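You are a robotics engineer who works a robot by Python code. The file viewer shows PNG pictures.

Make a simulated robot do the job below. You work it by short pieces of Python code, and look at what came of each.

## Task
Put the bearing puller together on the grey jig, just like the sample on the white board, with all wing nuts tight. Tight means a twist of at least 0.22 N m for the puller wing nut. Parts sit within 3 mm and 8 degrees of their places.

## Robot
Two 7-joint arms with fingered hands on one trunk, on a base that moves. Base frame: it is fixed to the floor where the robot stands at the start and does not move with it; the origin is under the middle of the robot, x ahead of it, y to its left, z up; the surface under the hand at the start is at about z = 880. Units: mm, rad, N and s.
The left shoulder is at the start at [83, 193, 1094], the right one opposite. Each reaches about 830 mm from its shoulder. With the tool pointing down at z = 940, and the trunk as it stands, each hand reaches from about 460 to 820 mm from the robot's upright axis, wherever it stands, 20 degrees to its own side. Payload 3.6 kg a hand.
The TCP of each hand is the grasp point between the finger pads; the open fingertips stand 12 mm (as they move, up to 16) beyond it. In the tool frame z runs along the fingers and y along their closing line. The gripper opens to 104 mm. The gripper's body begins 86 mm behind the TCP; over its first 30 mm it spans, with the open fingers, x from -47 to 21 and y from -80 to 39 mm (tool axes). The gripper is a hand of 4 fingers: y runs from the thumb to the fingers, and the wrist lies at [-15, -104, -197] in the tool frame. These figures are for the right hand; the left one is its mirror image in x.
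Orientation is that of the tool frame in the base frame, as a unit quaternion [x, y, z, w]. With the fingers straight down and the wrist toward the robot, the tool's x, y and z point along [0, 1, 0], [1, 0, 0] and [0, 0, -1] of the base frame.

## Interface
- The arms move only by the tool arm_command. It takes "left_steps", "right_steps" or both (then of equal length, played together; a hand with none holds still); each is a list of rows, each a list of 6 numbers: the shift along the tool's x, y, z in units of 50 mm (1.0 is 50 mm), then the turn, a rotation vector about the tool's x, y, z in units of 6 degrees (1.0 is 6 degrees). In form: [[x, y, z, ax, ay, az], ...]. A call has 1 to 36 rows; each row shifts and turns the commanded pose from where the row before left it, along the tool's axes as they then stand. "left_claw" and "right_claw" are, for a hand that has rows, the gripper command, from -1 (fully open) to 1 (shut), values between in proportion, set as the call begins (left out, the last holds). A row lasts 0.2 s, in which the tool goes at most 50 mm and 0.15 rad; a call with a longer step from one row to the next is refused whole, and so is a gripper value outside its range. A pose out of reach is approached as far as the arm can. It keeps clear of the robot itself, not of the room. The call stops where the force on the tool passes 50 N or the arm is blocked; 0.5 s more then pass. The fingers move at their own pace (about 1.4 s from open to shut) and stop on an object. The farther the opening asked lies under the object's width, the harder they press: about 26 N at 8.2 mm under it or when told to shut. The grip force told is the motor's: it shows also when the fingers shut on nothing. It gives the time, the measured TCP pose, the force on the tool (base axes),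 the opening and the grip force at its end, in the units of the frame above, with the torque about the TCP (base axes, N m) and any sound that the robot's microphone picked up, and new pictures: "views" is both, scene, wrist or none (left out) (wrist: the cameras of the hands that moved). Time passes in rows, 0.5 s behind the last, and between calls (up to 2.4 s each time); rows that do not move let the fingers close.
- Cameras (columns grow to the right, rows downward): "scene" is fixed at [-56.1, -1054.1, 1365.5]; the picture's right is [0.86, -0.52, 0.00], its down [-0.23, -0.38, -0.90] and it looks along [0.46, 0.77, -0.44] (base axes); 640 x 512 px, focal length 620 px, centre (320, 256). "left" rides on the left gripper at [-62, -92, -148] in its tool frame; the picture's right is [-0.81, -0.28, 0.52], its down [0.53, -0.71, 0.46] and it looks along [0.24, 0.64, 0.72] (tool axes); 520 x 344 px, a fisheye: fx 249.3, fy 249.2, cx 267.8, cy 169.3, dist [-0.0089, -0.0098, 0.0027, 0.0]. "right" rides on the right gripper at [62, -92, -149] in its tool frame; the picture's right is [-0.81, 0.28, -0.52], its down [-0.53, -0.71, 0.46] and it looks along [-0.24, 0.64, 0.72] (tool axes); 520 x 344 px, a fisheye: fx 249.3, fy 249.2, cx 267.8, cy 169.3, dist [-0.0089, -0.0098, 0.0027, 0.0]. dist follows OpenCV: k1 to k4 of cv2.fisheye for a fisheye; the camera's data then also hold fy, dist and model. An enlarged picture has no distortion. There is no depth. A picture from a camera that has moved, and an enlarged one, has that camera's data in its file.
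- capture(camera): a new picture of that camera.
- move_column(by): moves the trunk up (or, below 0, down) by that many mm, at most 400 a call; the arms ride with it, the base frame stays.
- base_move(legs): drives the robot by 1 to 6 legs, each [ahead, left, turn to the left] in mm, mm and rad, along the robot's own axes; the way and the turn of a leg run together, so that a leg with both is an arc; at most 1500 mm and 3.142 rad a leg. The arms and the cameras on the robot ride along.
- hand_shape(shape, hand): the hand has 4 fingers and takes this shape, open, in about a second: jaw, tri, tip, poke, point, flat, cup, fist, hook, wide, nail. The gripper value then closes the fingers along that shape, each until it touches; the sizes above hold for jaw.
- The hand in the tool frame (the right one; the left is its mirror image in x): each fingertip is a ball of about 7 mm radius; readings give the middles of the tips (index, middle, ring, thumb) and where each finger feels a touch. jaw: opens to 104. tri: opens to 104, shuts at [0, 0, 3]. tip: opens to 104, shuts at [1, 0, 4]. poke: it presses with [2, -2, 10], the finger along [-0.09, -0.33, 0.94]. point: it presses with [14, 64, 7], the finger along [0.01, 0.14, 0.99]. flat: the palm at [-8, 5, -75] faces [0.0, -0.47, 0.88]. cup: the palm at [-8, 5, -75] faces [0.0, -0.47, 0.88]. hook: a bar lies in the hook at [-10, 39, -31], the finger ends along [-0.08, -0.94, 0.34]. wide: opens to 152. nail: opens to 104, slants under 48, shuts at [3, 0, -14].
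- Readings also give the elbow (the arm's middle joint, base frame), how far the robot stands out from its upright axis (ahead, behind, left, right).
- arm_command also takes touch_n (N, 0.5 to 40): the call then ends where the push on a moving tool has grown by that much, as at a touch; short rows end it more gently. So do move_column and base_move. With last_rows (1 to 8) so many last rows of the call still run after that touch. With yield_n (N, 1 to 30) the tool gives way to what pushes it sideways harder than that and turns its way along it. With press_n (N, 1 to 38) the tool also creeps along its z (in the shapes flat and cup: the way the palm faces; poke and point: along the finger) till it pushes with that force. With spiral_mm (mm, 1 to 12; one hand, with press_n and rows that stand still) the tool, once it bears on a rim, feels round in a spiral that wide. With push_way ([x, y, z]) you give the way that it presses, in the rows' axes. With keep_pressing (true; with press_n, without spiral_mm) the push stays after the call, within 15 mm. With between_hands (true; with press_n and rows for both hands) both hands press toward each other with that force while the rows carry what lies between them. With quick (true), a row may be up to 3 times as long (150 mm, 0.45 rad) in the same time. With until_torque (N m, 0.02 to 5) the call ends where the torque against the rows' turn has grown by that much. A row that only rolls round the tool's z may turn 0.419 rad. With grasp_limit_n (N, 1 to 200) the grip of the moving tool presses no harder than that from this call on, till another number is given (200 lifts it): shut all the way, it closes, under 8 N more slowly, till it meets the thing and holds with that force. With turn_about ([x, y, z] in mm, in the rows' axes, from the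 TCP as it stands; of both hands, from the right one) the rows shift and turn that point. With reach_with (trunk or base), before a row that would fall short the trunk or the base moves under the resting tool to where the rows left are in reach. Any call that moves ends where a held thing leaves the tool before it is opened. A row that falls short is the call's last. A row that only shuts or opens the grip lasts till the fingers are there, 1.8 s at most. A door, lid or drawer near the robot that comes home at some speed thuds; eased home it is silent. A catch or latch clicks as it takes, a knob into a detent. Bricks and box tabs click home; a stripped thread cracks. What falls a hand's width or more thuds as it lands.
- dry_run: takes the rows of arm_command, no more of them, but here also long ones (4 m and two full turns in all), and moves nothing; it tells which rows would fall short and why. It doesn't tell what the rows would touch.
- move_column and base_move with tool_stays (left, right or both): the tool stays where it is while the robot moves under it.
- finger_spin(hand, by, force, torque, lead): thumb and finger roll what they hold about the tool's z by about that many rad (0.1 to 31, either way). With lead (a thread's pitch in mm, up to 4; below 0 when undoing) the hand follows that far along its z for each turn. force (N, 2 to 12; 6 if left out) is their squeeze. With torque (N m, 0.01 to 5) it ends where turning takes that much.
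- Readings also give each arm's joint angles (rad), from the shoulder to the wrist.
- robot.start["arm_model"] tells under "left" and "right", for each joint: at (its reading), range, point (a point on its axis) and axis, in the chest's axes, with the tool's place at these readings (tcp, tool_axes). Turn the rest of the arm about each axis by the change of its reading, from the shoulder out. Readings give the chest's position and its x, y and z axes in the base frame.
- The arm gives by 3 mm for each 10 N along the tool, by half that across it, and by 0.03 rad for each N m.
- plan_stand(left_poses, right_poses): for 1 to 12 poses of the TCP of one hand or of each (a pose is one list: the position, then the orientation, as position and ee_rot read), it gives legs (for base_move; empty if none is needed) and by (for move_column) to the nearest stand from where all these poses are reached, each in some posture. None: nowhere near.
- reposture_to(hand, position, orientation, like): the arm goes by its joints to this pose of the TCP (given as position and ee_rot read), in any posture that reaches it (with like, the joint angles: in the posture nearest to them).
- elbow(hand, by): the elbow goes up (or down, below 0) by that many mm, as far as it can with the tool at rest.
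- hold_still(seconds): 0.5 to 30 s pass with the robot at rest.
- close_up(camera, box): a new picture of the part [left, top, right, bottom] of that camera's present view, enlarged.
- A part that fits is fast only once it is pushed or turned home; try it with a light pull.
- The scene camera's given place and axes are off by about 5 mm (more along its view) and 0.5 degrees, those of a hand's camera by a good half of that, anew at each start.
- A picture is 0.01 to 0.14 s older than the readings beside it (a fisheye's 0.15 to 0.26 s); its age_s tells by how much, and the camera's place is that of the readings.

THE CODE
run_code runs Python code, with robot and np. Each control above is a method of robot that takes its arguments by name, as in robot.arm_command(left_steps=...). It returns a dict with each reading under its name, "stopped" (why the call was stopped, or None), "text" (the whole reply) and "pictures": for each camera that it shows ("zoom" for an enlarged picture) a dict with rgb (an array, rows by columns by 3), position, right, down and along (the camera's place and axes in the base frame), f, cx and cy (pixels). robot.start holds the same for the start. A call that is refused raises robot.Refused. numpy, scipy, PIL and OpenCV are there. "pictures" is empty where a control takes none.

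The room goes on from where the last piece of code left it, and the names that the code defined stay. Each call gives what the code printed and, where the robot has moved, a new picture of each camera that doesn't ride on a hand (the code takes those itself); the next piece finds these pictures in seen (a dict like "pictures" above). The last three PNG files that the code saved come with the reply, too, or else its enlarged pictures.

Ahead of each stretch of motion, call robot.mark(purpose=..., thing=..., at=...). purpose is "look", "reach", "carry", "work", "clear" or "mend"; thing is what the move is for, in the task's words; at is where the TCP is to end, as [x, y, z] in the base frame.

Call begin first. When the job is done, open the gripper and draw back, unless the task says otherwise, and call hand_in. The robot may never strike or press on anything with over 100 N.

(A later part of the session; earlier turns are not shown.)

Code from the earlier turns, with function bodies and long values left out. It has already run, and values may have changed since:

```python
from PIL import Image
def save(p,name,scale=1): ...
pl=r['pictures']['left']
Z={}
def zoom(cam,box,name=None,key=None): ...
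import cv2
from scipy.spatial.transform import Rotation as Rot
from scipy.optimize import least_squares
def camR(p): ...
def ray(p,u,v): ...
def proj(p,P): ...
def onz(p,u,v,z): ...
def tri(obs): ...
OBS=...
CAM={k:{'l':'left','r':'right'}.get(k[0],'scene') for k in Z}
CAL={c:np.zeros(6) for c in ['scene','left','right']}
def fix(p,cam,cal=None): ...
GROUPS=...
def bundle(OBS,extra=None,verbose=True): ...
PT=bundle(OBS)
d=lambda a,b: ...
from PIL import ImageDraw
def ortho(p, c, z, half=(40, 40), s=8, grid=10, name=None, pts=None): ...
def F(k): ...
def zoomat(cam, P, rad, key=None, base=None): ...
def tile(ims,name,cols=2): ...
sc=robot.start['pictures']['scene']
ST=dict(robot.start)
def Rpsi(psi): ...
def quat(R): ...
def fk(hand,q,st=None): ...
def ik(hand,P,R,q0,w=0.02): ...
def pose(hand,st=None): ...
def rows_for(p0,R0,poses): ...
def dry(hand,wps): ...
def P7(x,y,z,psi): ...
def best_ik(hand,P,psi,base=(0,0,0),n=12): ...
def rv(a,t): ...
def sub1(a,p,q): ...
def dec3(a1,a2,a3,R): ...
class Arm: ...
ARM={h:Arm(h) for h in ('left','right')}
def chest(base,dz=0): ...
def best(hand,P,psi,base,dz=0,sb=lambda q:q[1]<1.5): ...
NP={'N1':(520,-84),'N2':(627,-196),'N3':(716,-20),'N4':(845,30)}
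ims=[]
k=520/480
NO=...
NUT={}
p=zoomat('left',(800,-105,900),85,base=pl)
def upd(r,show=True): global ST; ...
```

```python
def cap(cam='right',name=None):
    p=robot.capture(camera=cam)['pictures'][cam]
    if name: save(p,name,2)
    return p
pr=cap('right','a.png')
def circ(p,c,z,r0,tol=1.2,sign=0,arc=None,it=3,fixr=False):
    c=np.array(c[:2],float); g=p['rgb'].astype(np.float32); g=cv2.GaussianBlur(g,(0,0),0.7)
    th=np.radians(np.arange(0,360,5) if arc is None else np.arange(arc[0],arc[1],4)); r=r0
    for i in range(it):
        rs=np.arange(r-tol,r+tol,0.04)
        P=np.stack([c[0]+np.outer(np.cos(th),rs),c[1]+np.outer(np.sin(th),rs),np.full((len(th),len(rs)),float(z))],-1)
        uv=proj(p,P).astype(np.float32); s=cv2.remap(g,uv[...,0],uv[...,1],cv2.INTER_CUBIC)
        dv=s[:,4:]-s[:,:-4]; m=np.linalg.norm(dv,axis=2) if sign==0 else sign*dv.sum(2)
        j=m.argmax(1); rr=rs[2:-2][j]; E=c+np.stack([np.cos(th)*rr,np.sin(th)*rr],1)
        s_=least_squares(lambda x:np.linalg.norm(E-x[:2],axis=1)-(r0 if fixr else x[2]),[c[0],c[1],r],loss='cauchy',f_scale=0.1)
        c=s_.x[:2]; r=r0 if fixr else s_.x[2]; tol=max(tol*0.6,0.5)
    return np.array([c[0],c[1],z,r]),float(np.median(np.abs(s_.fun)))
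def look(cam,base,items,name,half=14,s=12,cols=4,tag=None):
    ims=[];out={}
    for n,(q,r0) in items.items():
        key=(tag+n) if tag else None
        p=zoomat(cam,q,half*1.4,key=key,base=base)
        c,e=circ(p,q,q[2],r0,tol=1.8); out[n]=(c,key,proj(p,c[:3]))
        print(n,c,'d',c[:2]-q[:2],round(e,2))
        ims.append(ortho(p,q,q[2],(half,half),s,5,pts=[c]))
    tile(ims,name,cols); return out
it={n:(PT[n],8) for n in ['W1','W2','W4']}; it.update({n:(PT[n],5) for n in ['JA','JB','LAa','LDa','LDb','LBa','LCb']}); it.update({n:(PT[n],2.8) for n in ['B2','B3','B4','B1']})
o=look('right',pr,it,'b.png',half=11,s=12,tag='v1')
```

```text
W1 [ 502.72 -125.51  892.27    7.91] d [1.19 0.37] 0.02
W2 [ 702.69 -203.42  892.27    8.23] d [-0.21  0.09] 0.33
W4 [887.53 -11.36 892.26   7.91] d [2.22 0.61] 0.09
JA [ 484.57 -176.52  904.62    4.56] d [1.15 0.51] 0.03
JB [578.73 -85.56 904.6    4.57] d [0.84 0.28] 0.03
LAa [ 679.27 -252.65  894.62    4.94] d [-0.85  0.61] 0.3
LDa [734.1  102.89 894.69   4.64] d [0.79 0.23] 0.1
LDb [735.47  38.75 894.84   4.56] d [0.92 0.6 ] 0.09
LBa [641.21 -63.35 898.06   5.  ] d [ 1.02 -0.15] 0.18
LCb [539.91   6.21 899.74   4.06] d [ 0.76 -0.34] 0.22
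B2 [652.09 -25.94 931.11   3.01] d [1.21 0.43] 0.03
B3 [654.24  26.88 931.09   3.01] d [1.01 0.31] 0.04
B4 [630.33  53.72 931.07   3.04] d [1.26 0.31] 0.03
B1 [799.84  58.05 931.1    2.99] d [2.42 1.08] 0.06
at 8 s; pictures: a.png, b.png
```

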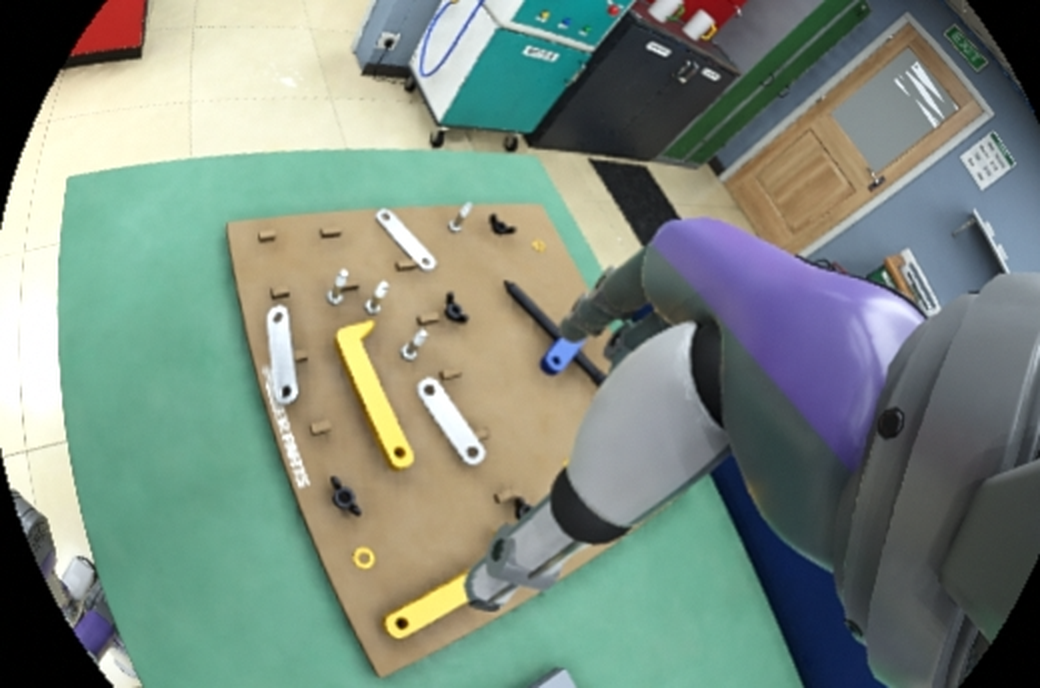

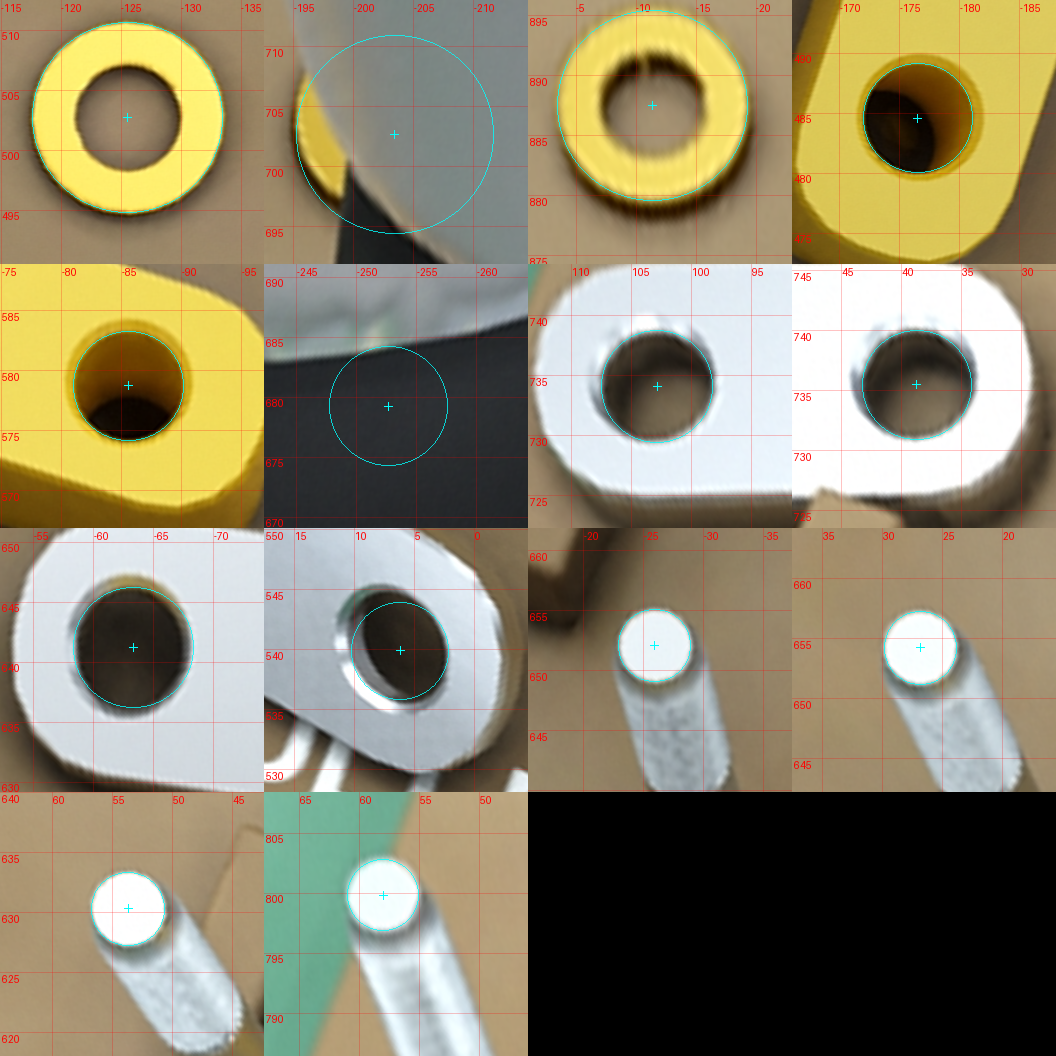

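```python
def addobs(o,names):
    for n in names:
        c,key,uv=o[n]; OBS[n].append((key,float(uv[0]),float(uv[1])))
addobs(o,['W1','W4','B1','B2','B3','B4','JA','JB'])
PT=bundle(OBS,verbose=False); print(CAL); print({n:PT[n] for n in ['B1','B2','B3','B4','H1','H2','H3','H4','W1']})
def chest_now():
    return Rot.from_matrix(np.array(ST['chest axes']).T).as_matrix(),np.array(ST['chest position'])
def opts(P,psi,R=None):
    o=[x for x in ARM['right'].solve(P,Rpsi(psi) if R is None else R,*chest_now()) if x[1][1]<1.5 and x[1][5]<0 and x[0]>0]
    return o
for x in opts((652,-26,1010),30): print(round(x[0],2),x[1],x[2].round())
```

```text
{'scene': array([-0.44,  0.84, -2.58, -3.14, -4.5 ,  2.63]), 'left': array([-0.44, -1.19,  1.3 ,  5.16, -0.5 ,  0.44]), 'right': array([-1.75, -0.18, -1.39,  1.89,  1.38,  0.03])}
{'B1': array([800.26,  58.7 , 930.24]), 'B2': array([652.5 , -25.12, 930.24]), 'B3': array([654.83,  27.89, 930.23]), 'B4': array([630.82,  54.84, 930.21]), 'H1': array([ 408.82, -300.01,  896.61]), 'H2': array([ 453.12, -346.75,  896.59]), 'H3': array([ 428.83, -408.5 ,  896.59]), 'H4': array([ 364.68, -412.42,  896.58]), 'W1': array([ 502.69, -124.65,  891.14])}
0.43 [ 2.54  1.33 -1.63  1.99  1.47 -1.25  0.53] [ 405. -317. 1131.]
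0.52 [ 2.    1.29 -1.02  1.99  1.39 -1.4   0.51] [ 417. -309. 1092.]
0.46 [ 1.69  1.19 -0.61  1.99  1.31 -1.55  0.48] [ 430. -295. 1056.]
0.31 [ 1.53  1.07 -0.37  1.99  1.22 -1.7   0.43] [ 442. -274. 1023.]
0.17 [ 1.46  0.93 -0.2   1.99  1.12 -1.84  0.37] [ 452. -248.  993.]
0.04 [ 1.43  0.79 -0.08  1.99  1.01 -1.97  0.29] [ 462. -216.  969.]
at 8 s; pictures: none, as the robot has not moved
```

```python
robot.mark(purpose='reach',thing='bolt',at=[652,-25,920])
r=upd(robot.reposture_to(hand='right',position=[652.5,-25,1000],orientation=quat(Rpsi(30)),like=[2.1,1.25,-1.15,1.99,1.4,-1.38,0.51]))
CMD=[np.array([652.5,-25,1000.]),Rpsi(30)]
def err():
    p,R=pose('right'); return p-CMD[0],Rot.from_matrix(R@CMD[1].T).as_rotvec()*1000
print(err())
pr=cap('right','a.png')
it={n:(PT[n],8) for n in ['W4']}; it.update({n:(PT[n],4.6) for n in ['JB']}); it.update({n:(PT[n],3) for n in ['B2','B3','B4','B1']})
o=look('right',pr,it,'b.png',half=11,s=12,tag='v2',cols=3)
```

```text
t: 10.1
left_position: [546.3, 326.4, 1081.4]
left_ee_rot: [0.573, 0.82, 0.0, 0.0]
left_force: [0.0, 0.6, -0.5]
left_ft_torque: [-0.02, 0.02, 0.02]
left_opening: 103.6
left_finger_force: 0.0
left_shape: jaw
left_fingertips: [[-5.9, 58.1, 3.7], [10.8, 58.6, 4.2], [27.9, 59.5, -0.1], [-0.4, -59.5, 2.3]]
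left_joint angles: [2.246, 0.511, -1.056, 1.845, -1.988, 1.89, -2.002]
left_elbow: [301.2, 508.8, 1134.0]
right_position: [652.9, -25.6, 1001.9]
right_ee_rot: [0.499, 0.867, 0.002, 0.001]
right_force: [0.1, 0.3, 0.5]
right_ft_torque: [-0.02, 0.0, 0.0]
right_opening: 97.8
right_finger_force: 0.0
right_shape: tip
right_fingertips: [[-0.1, 57.1, 2.2], [-9.2, -4.0, -47.0], [-24.8, -7.5, -54.4], [-0.5, -59.9, 2.2]]
right_joint angles: [2.061, 1.307, -1.108, 2.002, 1.389, -1.358, 0.517]
right_elbow: [415.9, -314.3, 1091.4]
trunk travel left (down, up): [-325.0, 211.0]
robot x, y, heading: [64.1, 75.4, 0.352]
stands out: [610.0, 280.0, 395.0, 557.0]
chest position: [131.1, 103.3, 1102.6]
chest axes: [[0.7862, 0.2871, -0.5472], [-0.3429, 0.9394, 0.0], [0.514, 0.1876, 0.837]]
(array([ 0.4, -0.6,  1.9]), array([ 2.46, -3.73,  2.71]))
W4 [887.76 -10.17 891.13   8.01] d [-0.39  0.56] 0.23
JB [577.32 -86.68 903.54   4.6 ] d [-1.76 -1.97] 0.01
B2 [650.96 -27.   930.24   2.99] d [-1.54 -1.88] 0.01
B3 [653.5   27.45 930.23   1.75] d [-1.33 -0.44] 0.17
B4 [629.09  52.97 930.21   3.01] d [-1.73 -1.87] 0.01
B1 [798.92  56.95 930.24   3.  ] d [-1.34 -1.76] 0.05
at 12 s; pictures: scene, a.png, b.png
```

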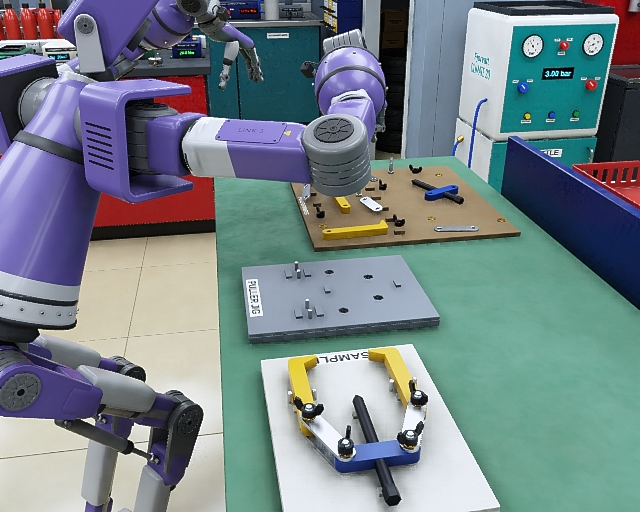

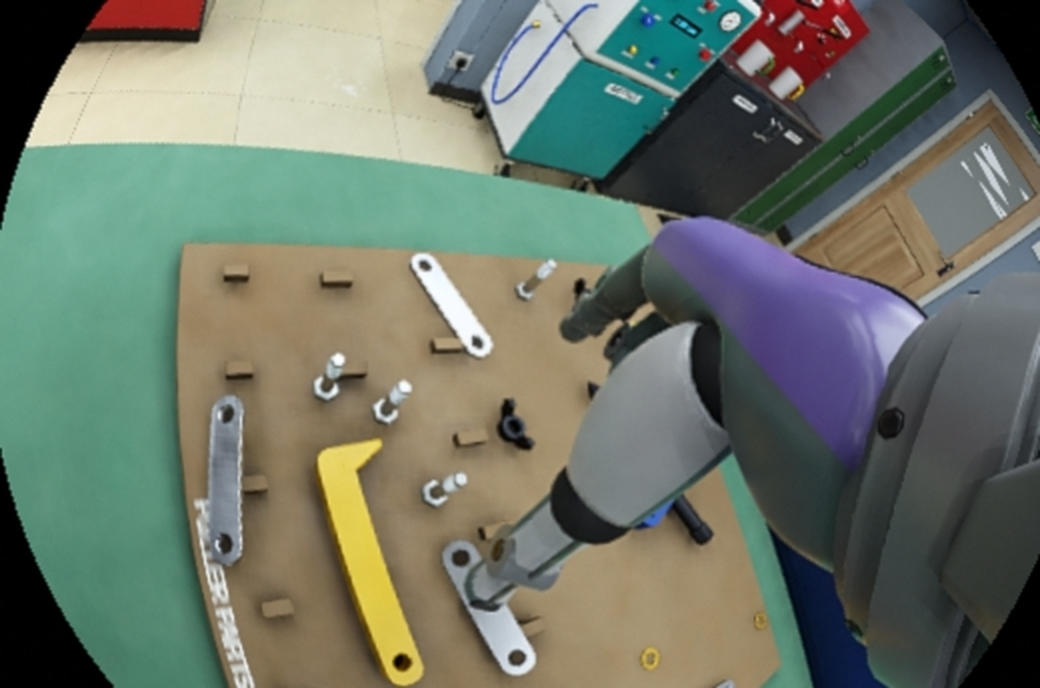

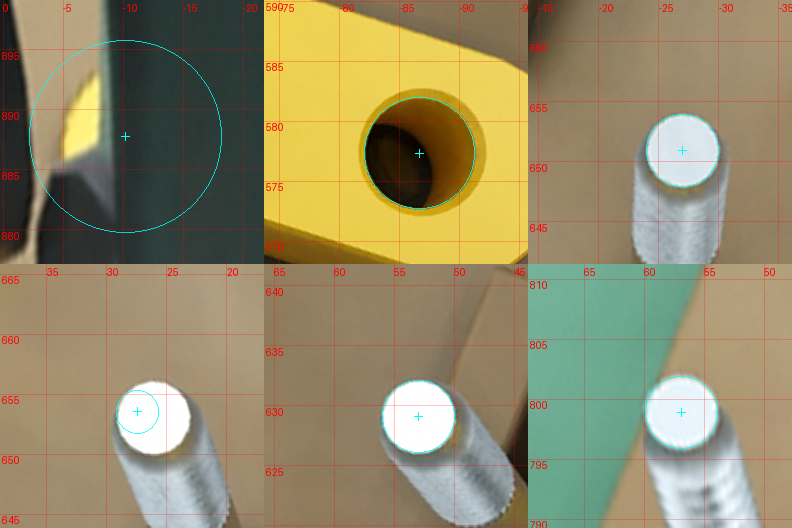

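```python
def tips_world():
    p,R=pose('right'); return [p+R@np.array(t) for t in ST['right_fingertips']]
def draw(p,balls=(),segs=(),name=None,scale=1):
    I=Image.fromarray(p['rgb'])
    if scale!=1: I=I.resize((int(I.width*scale),int(I.height*scale)),Image.LANCZOS)
    D=ImageDraw.Draw(I)
    for c,r in balls:
        c=np.array(c,float); v=c-p['position']; L=np.linalg.norm(v); v/=L; a=np.cross(v,[0.1,0.2,1]);a/=np.linalg.norm(a);b=np.cross(v,a)
        th=np.linspace(0,2*np.pi,40); uv=(proj(p,c+r*(np.outer(np.cos(th),a)+np.outer(np.sin(th),b)))+0.5)*scale-0.5
        D.line([tuple(x) for x in uv],fill=(255,0,255)); u=(proj(p,c)+0.5)*scale-0.5; D.ellipse([u[0]-1.5,u[1]-1.5,u[0]+1.5,u[1]+1.5],fill=(255,0,255))
    for s in segs:
        uv=(proj(p,np.array(s,float))+0.5)*scale-0.5; D.line([tuple(x) for x in uv],fill=(0,255,255))
    if name: I.save(name)
    return I
tw=tips_world()
ims=[]
for i in (0,3):
    p=zoomat('right',tw[i],25,base=pr,key='tip%d'%i); ims.append(draw(p,[(tw[i],7)]))
tile(ims,'a.png')
c,e=circ(F('v2B3'),(653.2,26),930.23,3); o['B3']=(c,'v2B3',proj(F('v2B3'),c[:3])); print(c)
addobs(o,['B1','B2','B3','B4','JB'])
print({k:v for k,v in pr.items() if k!='rgb'}); p,R=pose('right'); print(R.T@(pr['position']-p), R.T@camR(pr))
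```

```text
[653.04  26.11 930.23   3.02]
{'position': array([ 540.2,  -19. , 1149.2]), 'right': array([ 0.64, -0.56,  0.52]), 'down': array([-0.35, -0.82, -0.46]), 'along': array([ 0.68,  0.11, -0.72]), 'f': 249.3, 'cx': 267.8, 'cy': 169.3, 'fy': 249.2, 'dist': array([-0.01, -0.01,  0.  ,  0.  ]), 'model': 'fisheye', 'age_s': 0.215}
[  62.36  -93.47 -147.7 ] [[-0.81 -0.53 -0.25]
 [ 0.27 -0.71  0.64]
 [-0.52  0.45  0.73]]
at 14 s; pictures: a.png
```

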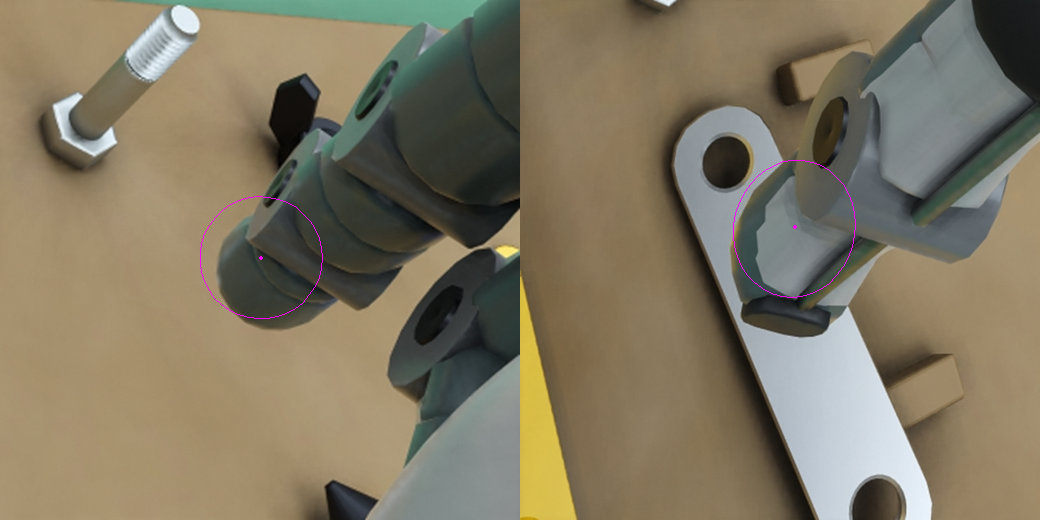

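```python
r=robot.capture(camera='right'); print(r.keys(), r['text']); print(r['pictures']['right']['position'])
def bundle(OBS,verbose=True,sp=0.3,sr=1.0,zprior=None):
    names=list(OBS); cams=['scene','left','right']
    keys=sorted({k for n in names for k,u,v in OBS[n]})
    stn={k:(CAM[k],)+tuple(np.round(Z[k]['position'],0)) for k in keys}; sts=sorted({s for s in stn.values() if s[0]!='scene'})
    n0=18+6*len(sts)
    X0=np.concatenate([CAL[c] for c in cams]+[np.zeros(6*len(sts))]+[tri([(fix(Z[k],CAM[k]),u,v) for k,u,v in OBS[n]])[0] for n in names])
    def res(x):
        cal={c:x[6*i:6*i+6] for i,c in enumerate(cams)}
        ds={s:x[18+6*i:24+6*i] for i,s in enumerate(sts)}
        Fq={}
        for k in keys:
            q=fix(Z[k],CAM[k],{CAM[k]:cal[CAM[k]]+ds.get(stn[k],0)}); Fq[k]=(q['position'],np.array([q['right'],q['down'],q['along']]),q)
        P={n:x[n0+3*i:n0+3+3*i] for i,n in enumerate(names)}
        out=[]
        for n in names:
            for k,u,v in OBS[n]:
                o_,R_,q=Fq[k]; c=R_@(P[n]-o_); out+=[(q['cx']+q['f']*c[0]/c[2]-u)/0.8,(q['cy']+q['f']*c[1]/c[2]-v)/0.8]
        for g in GROUPS:
            zs=np.array([P[n][2] for n in g if n in P])
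            if len(zs)>1: out+=list((zs-zs.mean())/0.15)
        out+=list(cal['scene']/[5,5,8,8.7,8.7,8.7])
        for c in cams[1:]: out+=list(cal[c]/[2.5,2.5,3.5,5,5,5])
        for s in sts: out+=list(ds[s]/([sp]*3+[sr]*3))
        for a,b,L in [('H2','H3',66),('C1','C2',66),('H1','H4',120),('H1','H2',64),('H3','H4',64),('LAa','LAb',64)]: out.append((np.linalg.norm(P[a]-P[b])-L)/0.3)
        for n,(z,s) in (zprior or {}).items(): out.append((P[n][2]-z)/s)
        return np.array(out)
    s=least_squares(res,X0,loss='soft_l1')
    x=s.x; cov=np.linalg.inv(s.jac.T@s.jac); sd=np.sqrt(np.diag(cov))
    for i,c in enumerate(cams):
        CAL[c]=x[6*i:6*i+6]; print(c,CAL[c],sd[6*i:6*i+6])
    for i,s_ in enumerate(sts): print([str(t) for t in s_],x[18+6*i:24+6*i])
    P={n:x[n0+3*i:n0+3+3*i] for i,n in enumerate(names)}
    if verbose:
        for i,n in enumerate(names): print(n,P[n],sd[n0+3*i:n0+3+3*i])
    return P
PT=bundle(OBS)
```

```text
dict_keys(['stopped', 'text', 'taken', 'pictures']) taken
[ 540.2  -19.2 1149. ]
scene [-0.47 -1.72  1.31 -3.89 -4.94  2.64] [2.84 2.46 3.05 1.16 2.07 1.44]
left [ 1.53 -1.35  0.28  6.    1.27 -0.53] [1.71 1.72 2.12 2.23 2.58 2.24]
right [-1.57 -0.02 -1.86  0.22  2.65 -1.32] [1.79 1.6  2.12 2.15 1.89 1.99]
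['left', '440.0', '5.0', '1231.0'] [ 0.02 -0.02  0.    0.16  0.05 -0.02]
['right', '277.0', '-281.0', '1263.0'] [-0.01 -0.12 -0.02  1.26  0.35  0.27]
['right', '425.0', '-88.0', '1264.0'] [ 0.03  0.33 -0.17 -1.78 -0.07 -0.66]
['right', '540.0', '-19.0', '1149.0'] [-0.03 -0.12  0.18  0.1  -0.17  0.25]
B1 [796.12  55.39 932.61] [2.04 2.04 2.4 ]
B2 [649.77 -27.58 932.63] [1.78 1.79 2.4 ]
B3 [651.87  24.98 932.6 ] [1.77 1.78 2.4 ]
B4 [628.11  51.62 932.58] [1.73 1.73 2.4 ]
W1 [ 501.05 -126.4   893.82] [1.64 1.64 2.39]
W2 [ 701.49 -204.12  893.82] [1.95 2.01 2.39]
W3 [ 810.18 -281.7   893.75] [2.2  2.27 2.4 ]
W4 [883.28 -13.69 893.8 ] [2.17 2.23 2.4 ]
JA [ 482.95 -177.24  906.11] [1.67 1.66 2.37]
JB [576.87 -86.76 906.14] [1.69 1.72 2.37]
C1 [ 766.06 -122.3   906.19] [2.01 2.07 2.41]
C2 [ 832.   -118.31  906.17] [2.05 2.2  2.41]
LAa [ 678.75 -253.62  896.11] [1.98 2.03 2.4 ]
LAb [ 734.18 -285.5   896.16] [2.05 2.14 2.4 ]
LBa [639.09 -64.29 899.66] [1.8  1.83 2.42]
LBb [ 627.99 -126.8   902.53] [1.8  1.84 2.4 ]
LCa [571.03  60.71 901.5 ] [1.7  1.7  2.46]
LCb [538.5    5.27 901.39] [1.64 1.64 2.43]
LDa [731.9  100.58 896.39] [1.99 1.98 2.48]
LDb [733.12  36.45 896.51] [1.94 1.96 2.46]
H1 [ 407.78 -300.68  899.42] [1.7  1.73 2.37]
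H2 [ 451.85 -347.11  899.37] [1.79 1.8  2.37]
H3 [ 427.76 -408.53  899.38] [1.86 1.81 2.37]
H4 [ 363.94 -412.41  899.37] [1.85 1.73 2.37]
P1 [ 365.41 -269.07  913.79] [1.64 1.65 2.36]
P2 [ 355.15 -295.21  913.76] [1.67 1.66 2.36]
P3 [ 321.49 -380.56  913.76] [1.77 1.7  2.36]
P4 [ 311.3  -406.6   913.71] [1.8  1.71 2.36]
at 16 s; pictures: none, as the robot has not moved
```

```python
from scipy.spatial.transform import Slerp
def asR(a): return Rpsi(a) if np.isscalar(a) else np.array(a)
def path(wps,vmax=42,v0=14,v1=7,acc=13,blend=30,start=None):
    p0,R0=start or CMD
    Ps=[np.array(p0,float)]+[np.array(w[0],float) for w in wps]; Rs=[R0]+[asR(w[1]) for w in wps]
    # 6-d polyline: position and accumulated turn in the base frame (turns are near the vertical)
    seg=[max(np.linalg.norm(Ps[i+1]-Ps[i]),300*Rot.from_matrix(Rs[i].T@Rs[i+1]).magnitude(),1e-6) for i in range(len(wps))]
    S=np.concatenate([[0],np.cumsum(seg)]); sl=Slerp(S,Rot.from_matrix(Rs)); Pa=np.array(Ps)
    lin=lambda s:np.array([np.interp(s,S,Pa[:,k]) for k in range(3)])
    def at(s):
        for i in range(1,len(S)-1):
            b=min(blend,0.45*seg[i-1],0.45*seg[i])
            if abs(s-S[i])<b:
                t=(s-S[i]+b)/(2*b); return (1-t)**2*lin(S[i]-b)+2*t*(1-t)*Pa[i]+t*t*lin(S[i]+b)
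        return lin(s)
    L=S[-1]
    for n in range(1,200):
        v=np.array([min(vmax,v0+acc*i,v1+acc*(n-1-i)) for i in range(n)],float)
        if v.sum()>=L: break
    ss=np.minimum(np.cumsum(v*L/v.sum()),L)
    return [(at(s),sl(s).as_matrix()) for s in ss]
def claw(mm): return float(np.clip(1-mm/52.,-1,1))
def brief(r):
    p,R=pose('right'); psi=np.degrees(np.arctan2(R[1,1],R[0,1])); e=err()
    print('t',r['t'],'pos',p,'psi %.2f'%psi,'err',e[0],e[1].round(1),'F',r['right_force'],'T',r['right_ft_torque'],'open',r['right_opening'],'grip',r['right_finger_force'],'stop',r['stopped'])
    print('  tips',r['right_fingertips'],'q',r['right_joint angles'])
    for k in r:
        if k not in KNOWN: print('  ',k,':',r[k])
KNOWN=set(robot.start.keys())
def run(poses,open_mm=None,c=None,still=0,**kw):
    global CMD
    rows=rows_for(CMD[0],CMD[1],poses)+[[0.]*6]*still
    if open_mm is not None: kw['right_claw']=claw(open_mm)
    if c is not None: kw['right_claw']=c
    r=robot.arm_command(right_steps=rows,**kw); upd(r,False)
    if poses: CMD=[np.array(poses[-1][0]),poses[-1][1]]
    brief(r); return r
def go(wps,open_mm=None,c=None,still=0,pk={},**kw): return run(path(wps,**pk),open_mm,c,still,**kw)
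b=PT['B2']
r=go([((b[0],b[1],946),30)],open_mm=32)
pr=cap('right','a.png')
o=look('right',pr,{n:(PT[n],3) for n in ['B2','B3','B4','B1']},'b.png',half=11,s=12,tag='v3',cols=4)
tw=tips_world(); p=zoomat('right',(b[0],b[1],935),35,base=pr); draw(p,[(tw[0],7),(tw[3],7)],name='c.png',scale=1.5)
```

```text
t 19.2 pos [649.3 -28.1 945.9] psi 30.15 err [-0.47 -0.52 -0.1 ] [ 3.5 -2.   2.7] F [-0.5, -0.9, -0.1] T [0.05, -0.02, 0.04] open 36.8 grip 0.0 stop None
  tips [[0.7, 24.6, 4.3], [-9.2, -4.0, -47.0], [-24.8, -7.5, -54.4], [-0.2, -26.5, 3.2]] q [1.934, 1.367, -1.15, 2.065, 1.306, -1.21, 0.548]
   right joints allow a turn about the tool's z of : [2.793, -3.142]
B2 [651.14 -28.19 932.63   2.98] d [ 1.38 -0.61] 0.01
B3 [653.15  24.67 932.6    3.  ] d [ 1.28 -0.31] 0.03
B4 [629.28  51.4  932.58   3.01] d [ 1.17 -0.21] 0.01
B1 [795.48  54.54 932.61   3.87] d [-0.64 -0.85] 0.1
at 19 s; pictures: scene, a.png, b.png, c.png
```

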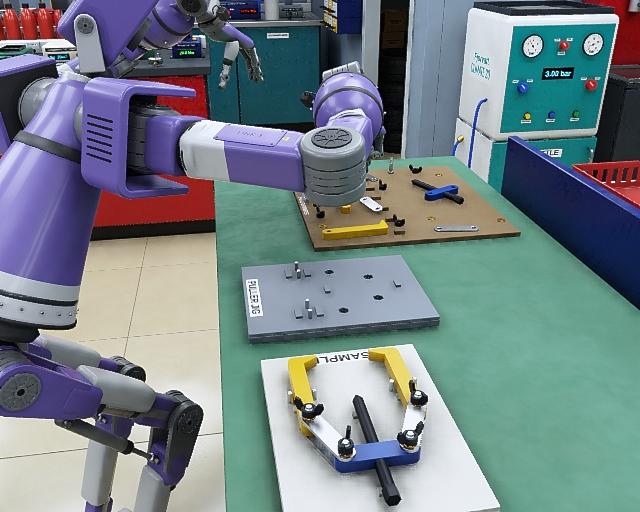

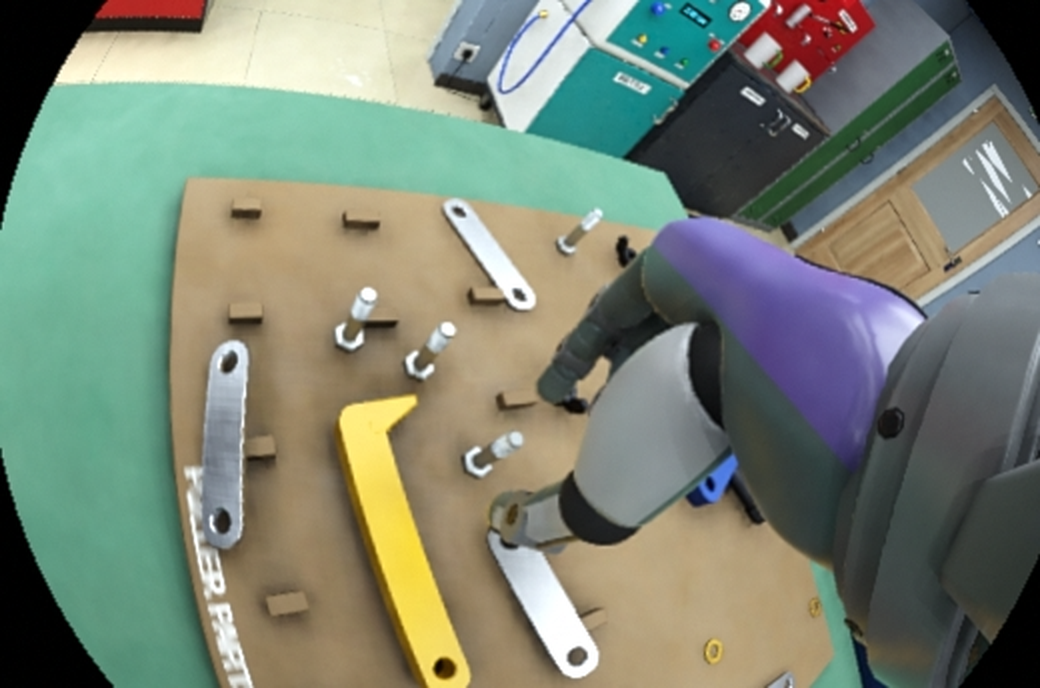

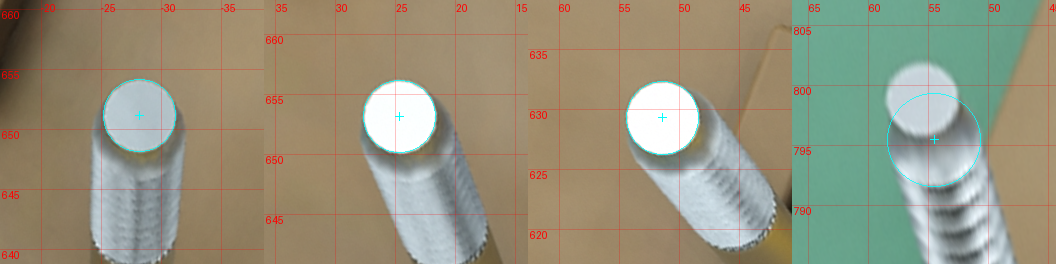

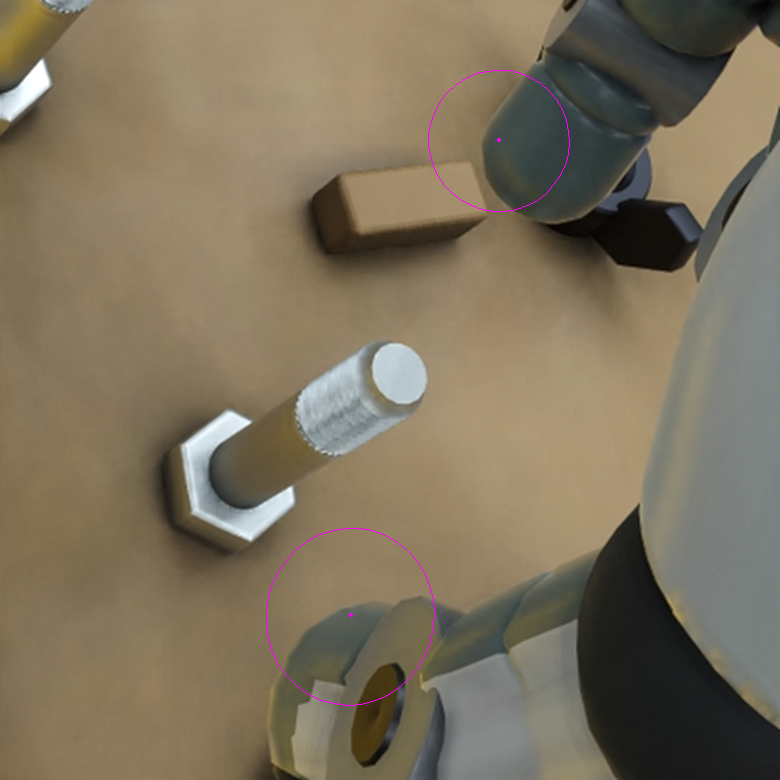

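```python
pr=cap('right')
p=zoomat('right',(b[0],b[1],938),50,base=pr); draw(p,[(tw[0],7),(tw[3],7),(pose('right')[0],1)],name='a.png',scale=1.8)
pl=cap('left','b.png')
print(proj(fix(pl,'left'),tw[0]))
```

```text
[526.58 105.08]
at 19 s; pictures: a.png, b.png
```

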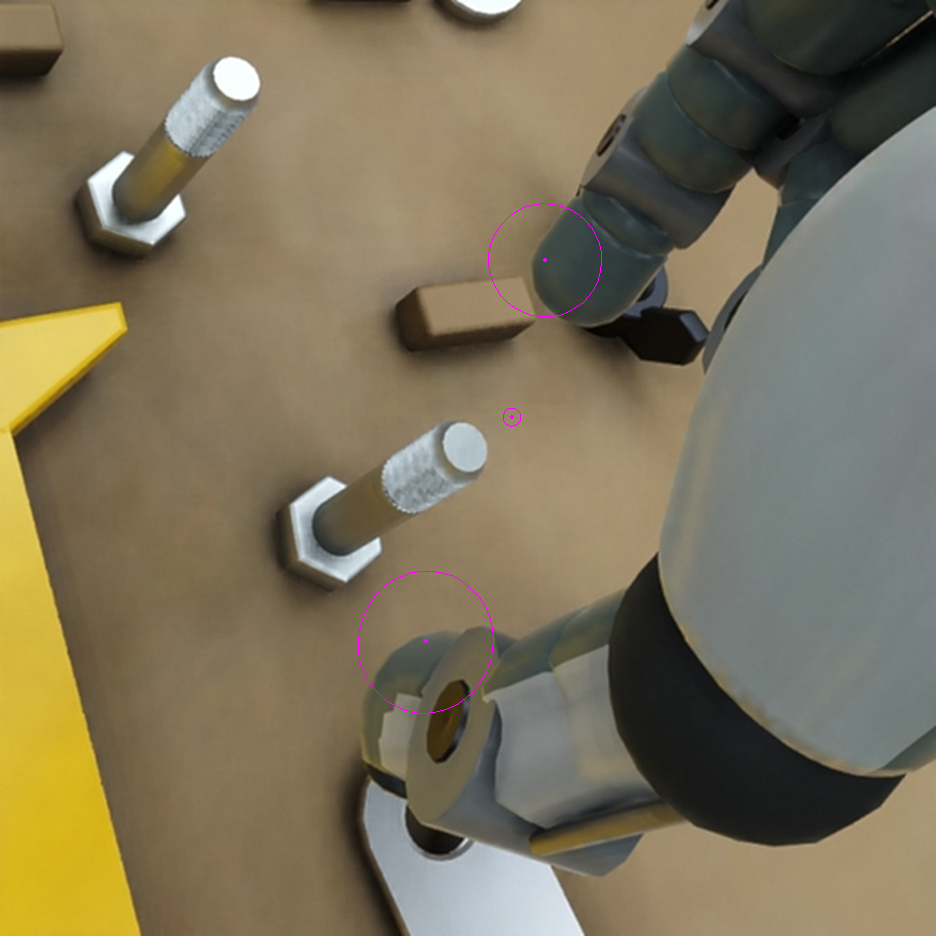

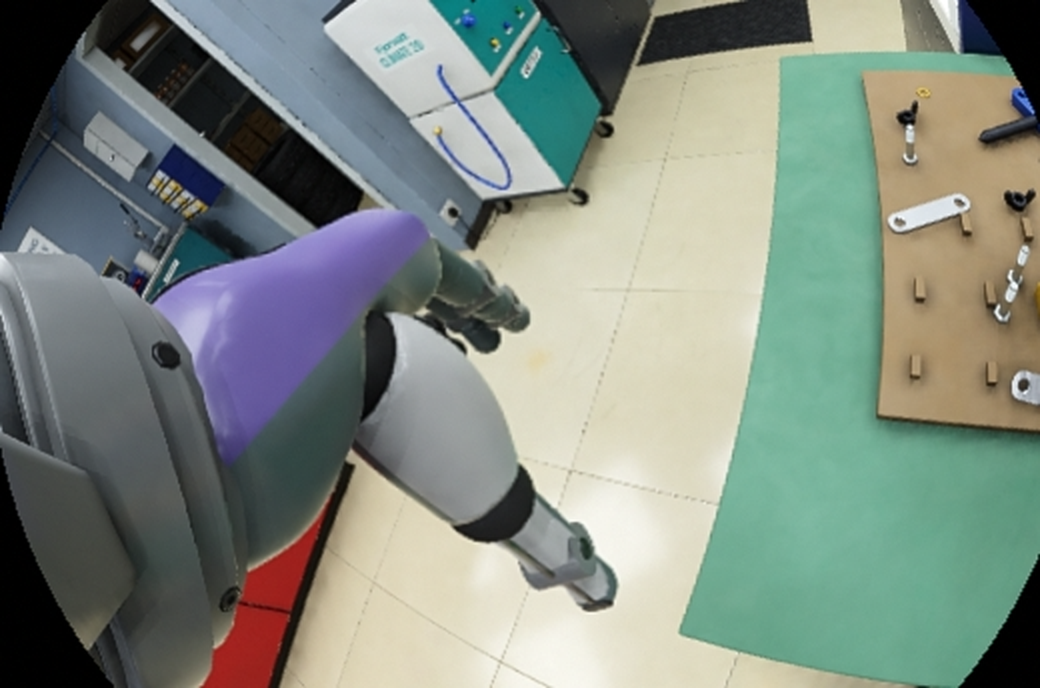

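```python
def virt(p,Pt,Rt,target,mirror=False,half=22,s=12):
    # render p as seen on a plane through a tool-frame point, square to the nominal line of sight
    M=np.diag([-1,1,1]) if mirror else np.eye(3)
    v=np.array(target)-[62,-93.5,-148.5]; v/=np.linalg.norm(v)
    a=np.array([-0.81,0.28,-0.52]); a-=v*(a@v); a/=np.linalg.norm(a); d_=np.cross(v,a)
    ii,jj=np.mgrid[0:2*half*s,0:2*half*s]
    X=np.array(target)+(jj[...,None]/s-half)*a+(ii[...,None]/s-half)*d_
    uv=proj(p,Pt+(X@M)@Rt.T).astype(np.float32)
    I=Image.fromarray(cv2.remap(np.ascontiguousarray(p['rgb']),uv[...,0],uv[...,1],cv2.INTER_CUBIC)); D=ImageDraw.Draw(I)
    n=half*s; D.ellipse([n-7*s,n-7*s,n+7*s,n+7*s],outline=(255,0,255)); D.line([n-5,n,n+5,n],fill=(255,0,255)); D.line([n,n-5,n,n+5],fill=(255,0,255))
    return I
Pl,Rl=pose('left'); Pr0,Rr0=pose('right',robot.start)
tl=np.array(ST['left_fingertips'])
zoomat('left',Pl+Rl@tl[3],28,key='lt3',base=pl); zoomat('left',Pl+Rl@tl[0],28,key='lt0',base=pl)
m=np.array([-1,1,1.])
ims=[virt(Z['lt3'],Pl,Rl,tl[3]*m,True),virt(Z['r1'],Pr0,Rr0,robot.start['right_fingertips'][3]),virt(Z['lt0'],Pl,Rl,tl[0]*m,True),
     virt(Z['tip0'],np.array([652.9,-25.6,1001.9]),Rot.from_quat([0.499,0.867,0.002,0.001]).as_matrix(),[-0.1,57.1,2.2])]
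tile(ims,'a.png')
print(Rl.T@(pl['position']-Pl), Rr0.T@(Z['r1']['position']-Pr0))
```

```text
[ -61.76  -92.79 -150.9 ] [  61.6  -93.6 -148.6]
at 19 s; pictures: a.png
```

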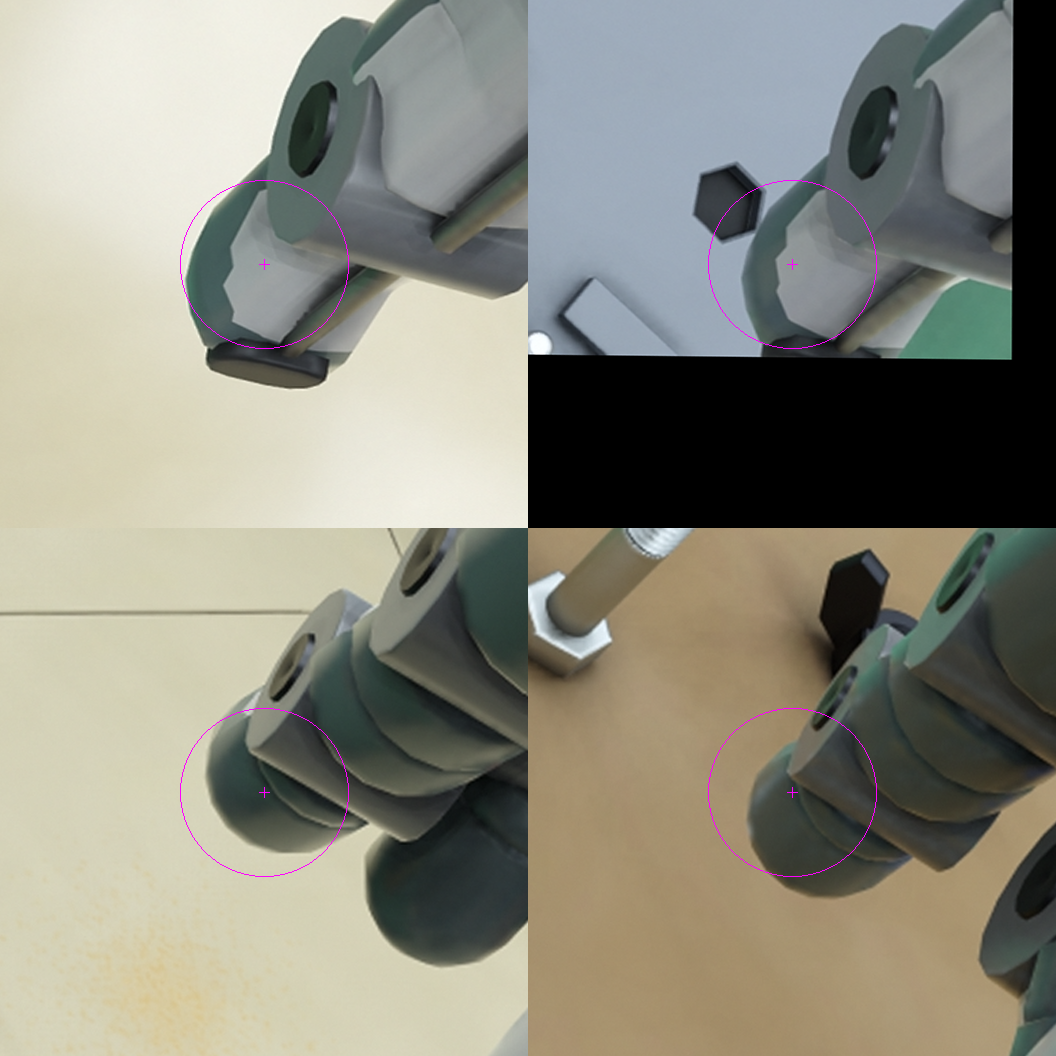

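```python
p,R=pose('right'); print(ST['right_position'],ST['right_ee_rot'],pr['position'],R.T@(pr['position']-p)); np.set_printoptions(precision=4); print(R.T@camR(pr))
print(Rr0.T@camR(Z['r1'])); print(Rl.T@camR(pl)); print(ST['left_position'],ST['left_ee_rot'],pl['position'])
for i in range(3):
    q=cap('right'); print(q['position'],q['along'])
print(Z['v3B2']['position'],Z['v3B2']['along'])
np.set_printoptions(precision=2)
```

```text
[649.3, -28.1, 945.9] [0.499, 0.867, 0.002, 0.0] [ 537.8  -22.5 1095.8] [  61.15  -93.08 -150.1 ]
[[-0.8096 -0.5332 -0.2453]
 [ 0.2742 -0.7132  0.6451]
 [-0.5189  0.4551  0.7236]]
[[-0.8111 -0.532  -0.2432]
 [ 0.2746 -0.7133  0.6448]
 [-0.5165  0.4562  0.7246]]
[[-0.8104  0.533   0.2432]
 [-0.2756 -0.7132  0.6445]
 [ 0.517   0.4553  0.7249]]
[546.4, 326.4, 1081.0] [0.573, 0.82, 0.0, 0.0] [ 480.5  236.5 1231.9]
[ 537.8  -22.5 1095.8] [ 0.6825  0.1145 -0.7219]
[ 537.8  -22.5 1095.8] [ 0.6825  0.1145 -0.7219]
[ 537.8  -22.5 1095.8] [ 0.6825  0.1145 -0.7219]
[ 537.8  -22.5 1095.8] [ 0.6825  0.1145 -0.7219]
at 19 s; pictures: none, as the robot has not moved
```

```python
r=upd(robot.hold_still(seconds=0.5))
pr=cap('right'); pl=cap('left')
p,R=pose('right'); Pl,Rl=pose('left'); print(R.T@(pr['position']-p), Rl.T@(pl['position']-Pl)); print(pr['position'],pl['position'])
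```

```text
t: 19.7
left_position: [546.4, 326.4, 1081.0]
left_ee_rot: [0.573, 0.82, 0.0, 0.0]
left_force: [-1.2, -0.5, 0.4]
left_mean force: [-0.3, -0.44, 0.14]
left_ft_torque: [0.0, 0.02, -0.01]
left_opening: 103.6
left_finger_force: 0.0
left_shape: jaw
left_fingertips: [[-5.9, 58.1, 3.7], [10.8, 58.6, 4.2], [27.9, 59.5, -0.1], [-0.4, -59.5, 2.3]]
left_joint angles: [2.244, 0.511, -1.056, 1.847, -1.99, 1.888, -2.0]
left_elbow: [301.2, 508.8, 1134.0]
right_position: [649.3, -28.2, 946.0]
right_ee_rot: [0.499, 0.867, 0.002, 0.0]
right_force: [0.2, -0.2, -0.2]
right_mean force: [0.1, -0.22, 0.13]
right_ft_torque: [0.0, 0.03, 0.06]
right_opening: 31.6
right_finger_force: 0.0
right_shape: tip
right_fingertips: [[-0.5, 20.1, 2.6], [-9.2, -4.0, -47.0], [-25.1, -6.7, -56.6], [0.5, -21.8, 2.4]]
right_joint angles: [1.934, 1.367, -1.15, 2.065, 1.306, -1.211, 0.548]
right_elbow: [401.1, -323.8, 1084.3]
trunk travel left (down, up): [-325.0, 211.0]
robot x, y, heading: [64.1, 75.4, 0.352]
stands out: [610.0, 280.0, 395.0, 562.0]
chest position: [131.2, 103.4, 1102.6]
chest axes: [[0.7862, 0.287, -0.5472], [-0.3429, 0.9394, 0.0], [0.514, 0.1877, 0.837]]
[  61.15  -93.08 -150.1 ] [ -61.73  -92.89 -150.9 ]
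[ 537.8  -22.6 1095.9] [ 480.4  236.5 1231.9]
at 20 s; pictures: scene
```

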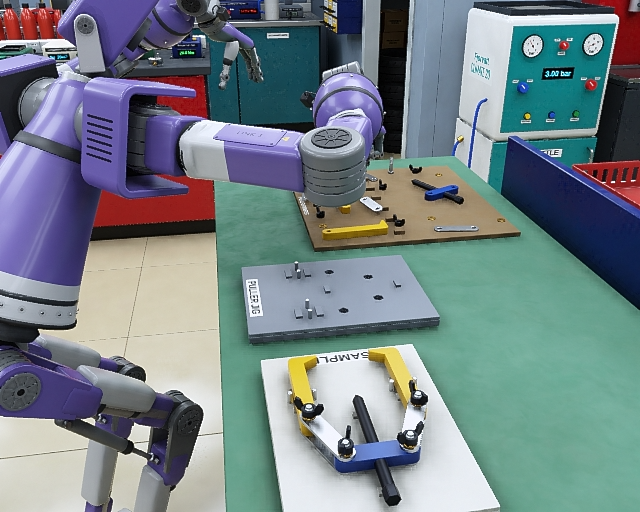

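```python
OFF=np.array([61.8,-92.6,-148.9])
RCT=np.array([[-0.8105,-0.5327,-0.2437],[0.2748,-0.7133,0.6448],[-0.5173,0.4557,0.7244]]); U,S_,Vt=np.linalg.svd(RCT); RCT=U@Vt
def campose(p):
    R=camR(p)@RCT.T; return np.array(p['position'])-R@OFF,R
def tips_world(p=None):
    P,R=campose(p or pr); return [P+R@np.array(t) for t in ST['right_fingertips']]
tw=tips_world(); print(campose(pr)[0])
o=look('right',pr,{n:(PT[n],3) for n in ['B2','B3','B4']},'b.png',half=11,s=12,tag='v3',cols=4)
p=zoomat('right',(b[0],b[1],938),40,base=pr); draw(p,[(tw[0],7),(tw[3],7),(campose(pr)[0],1)],name='a.png',scale=1.5)
```

```text
[649.41 -29.27 947.36]
B2 [651.44 -27.79 932.63   2.97] d [ 1.68 -0.21] 0.02
B3 [653.44  25.09 932.6    3.  ] d [1.57 0.11] 0.01
B4 [629.57  51.84 932.58   3.  ] d [1.46 0.22] 0.03
at 20 s; pictures: b.png, a.png
```

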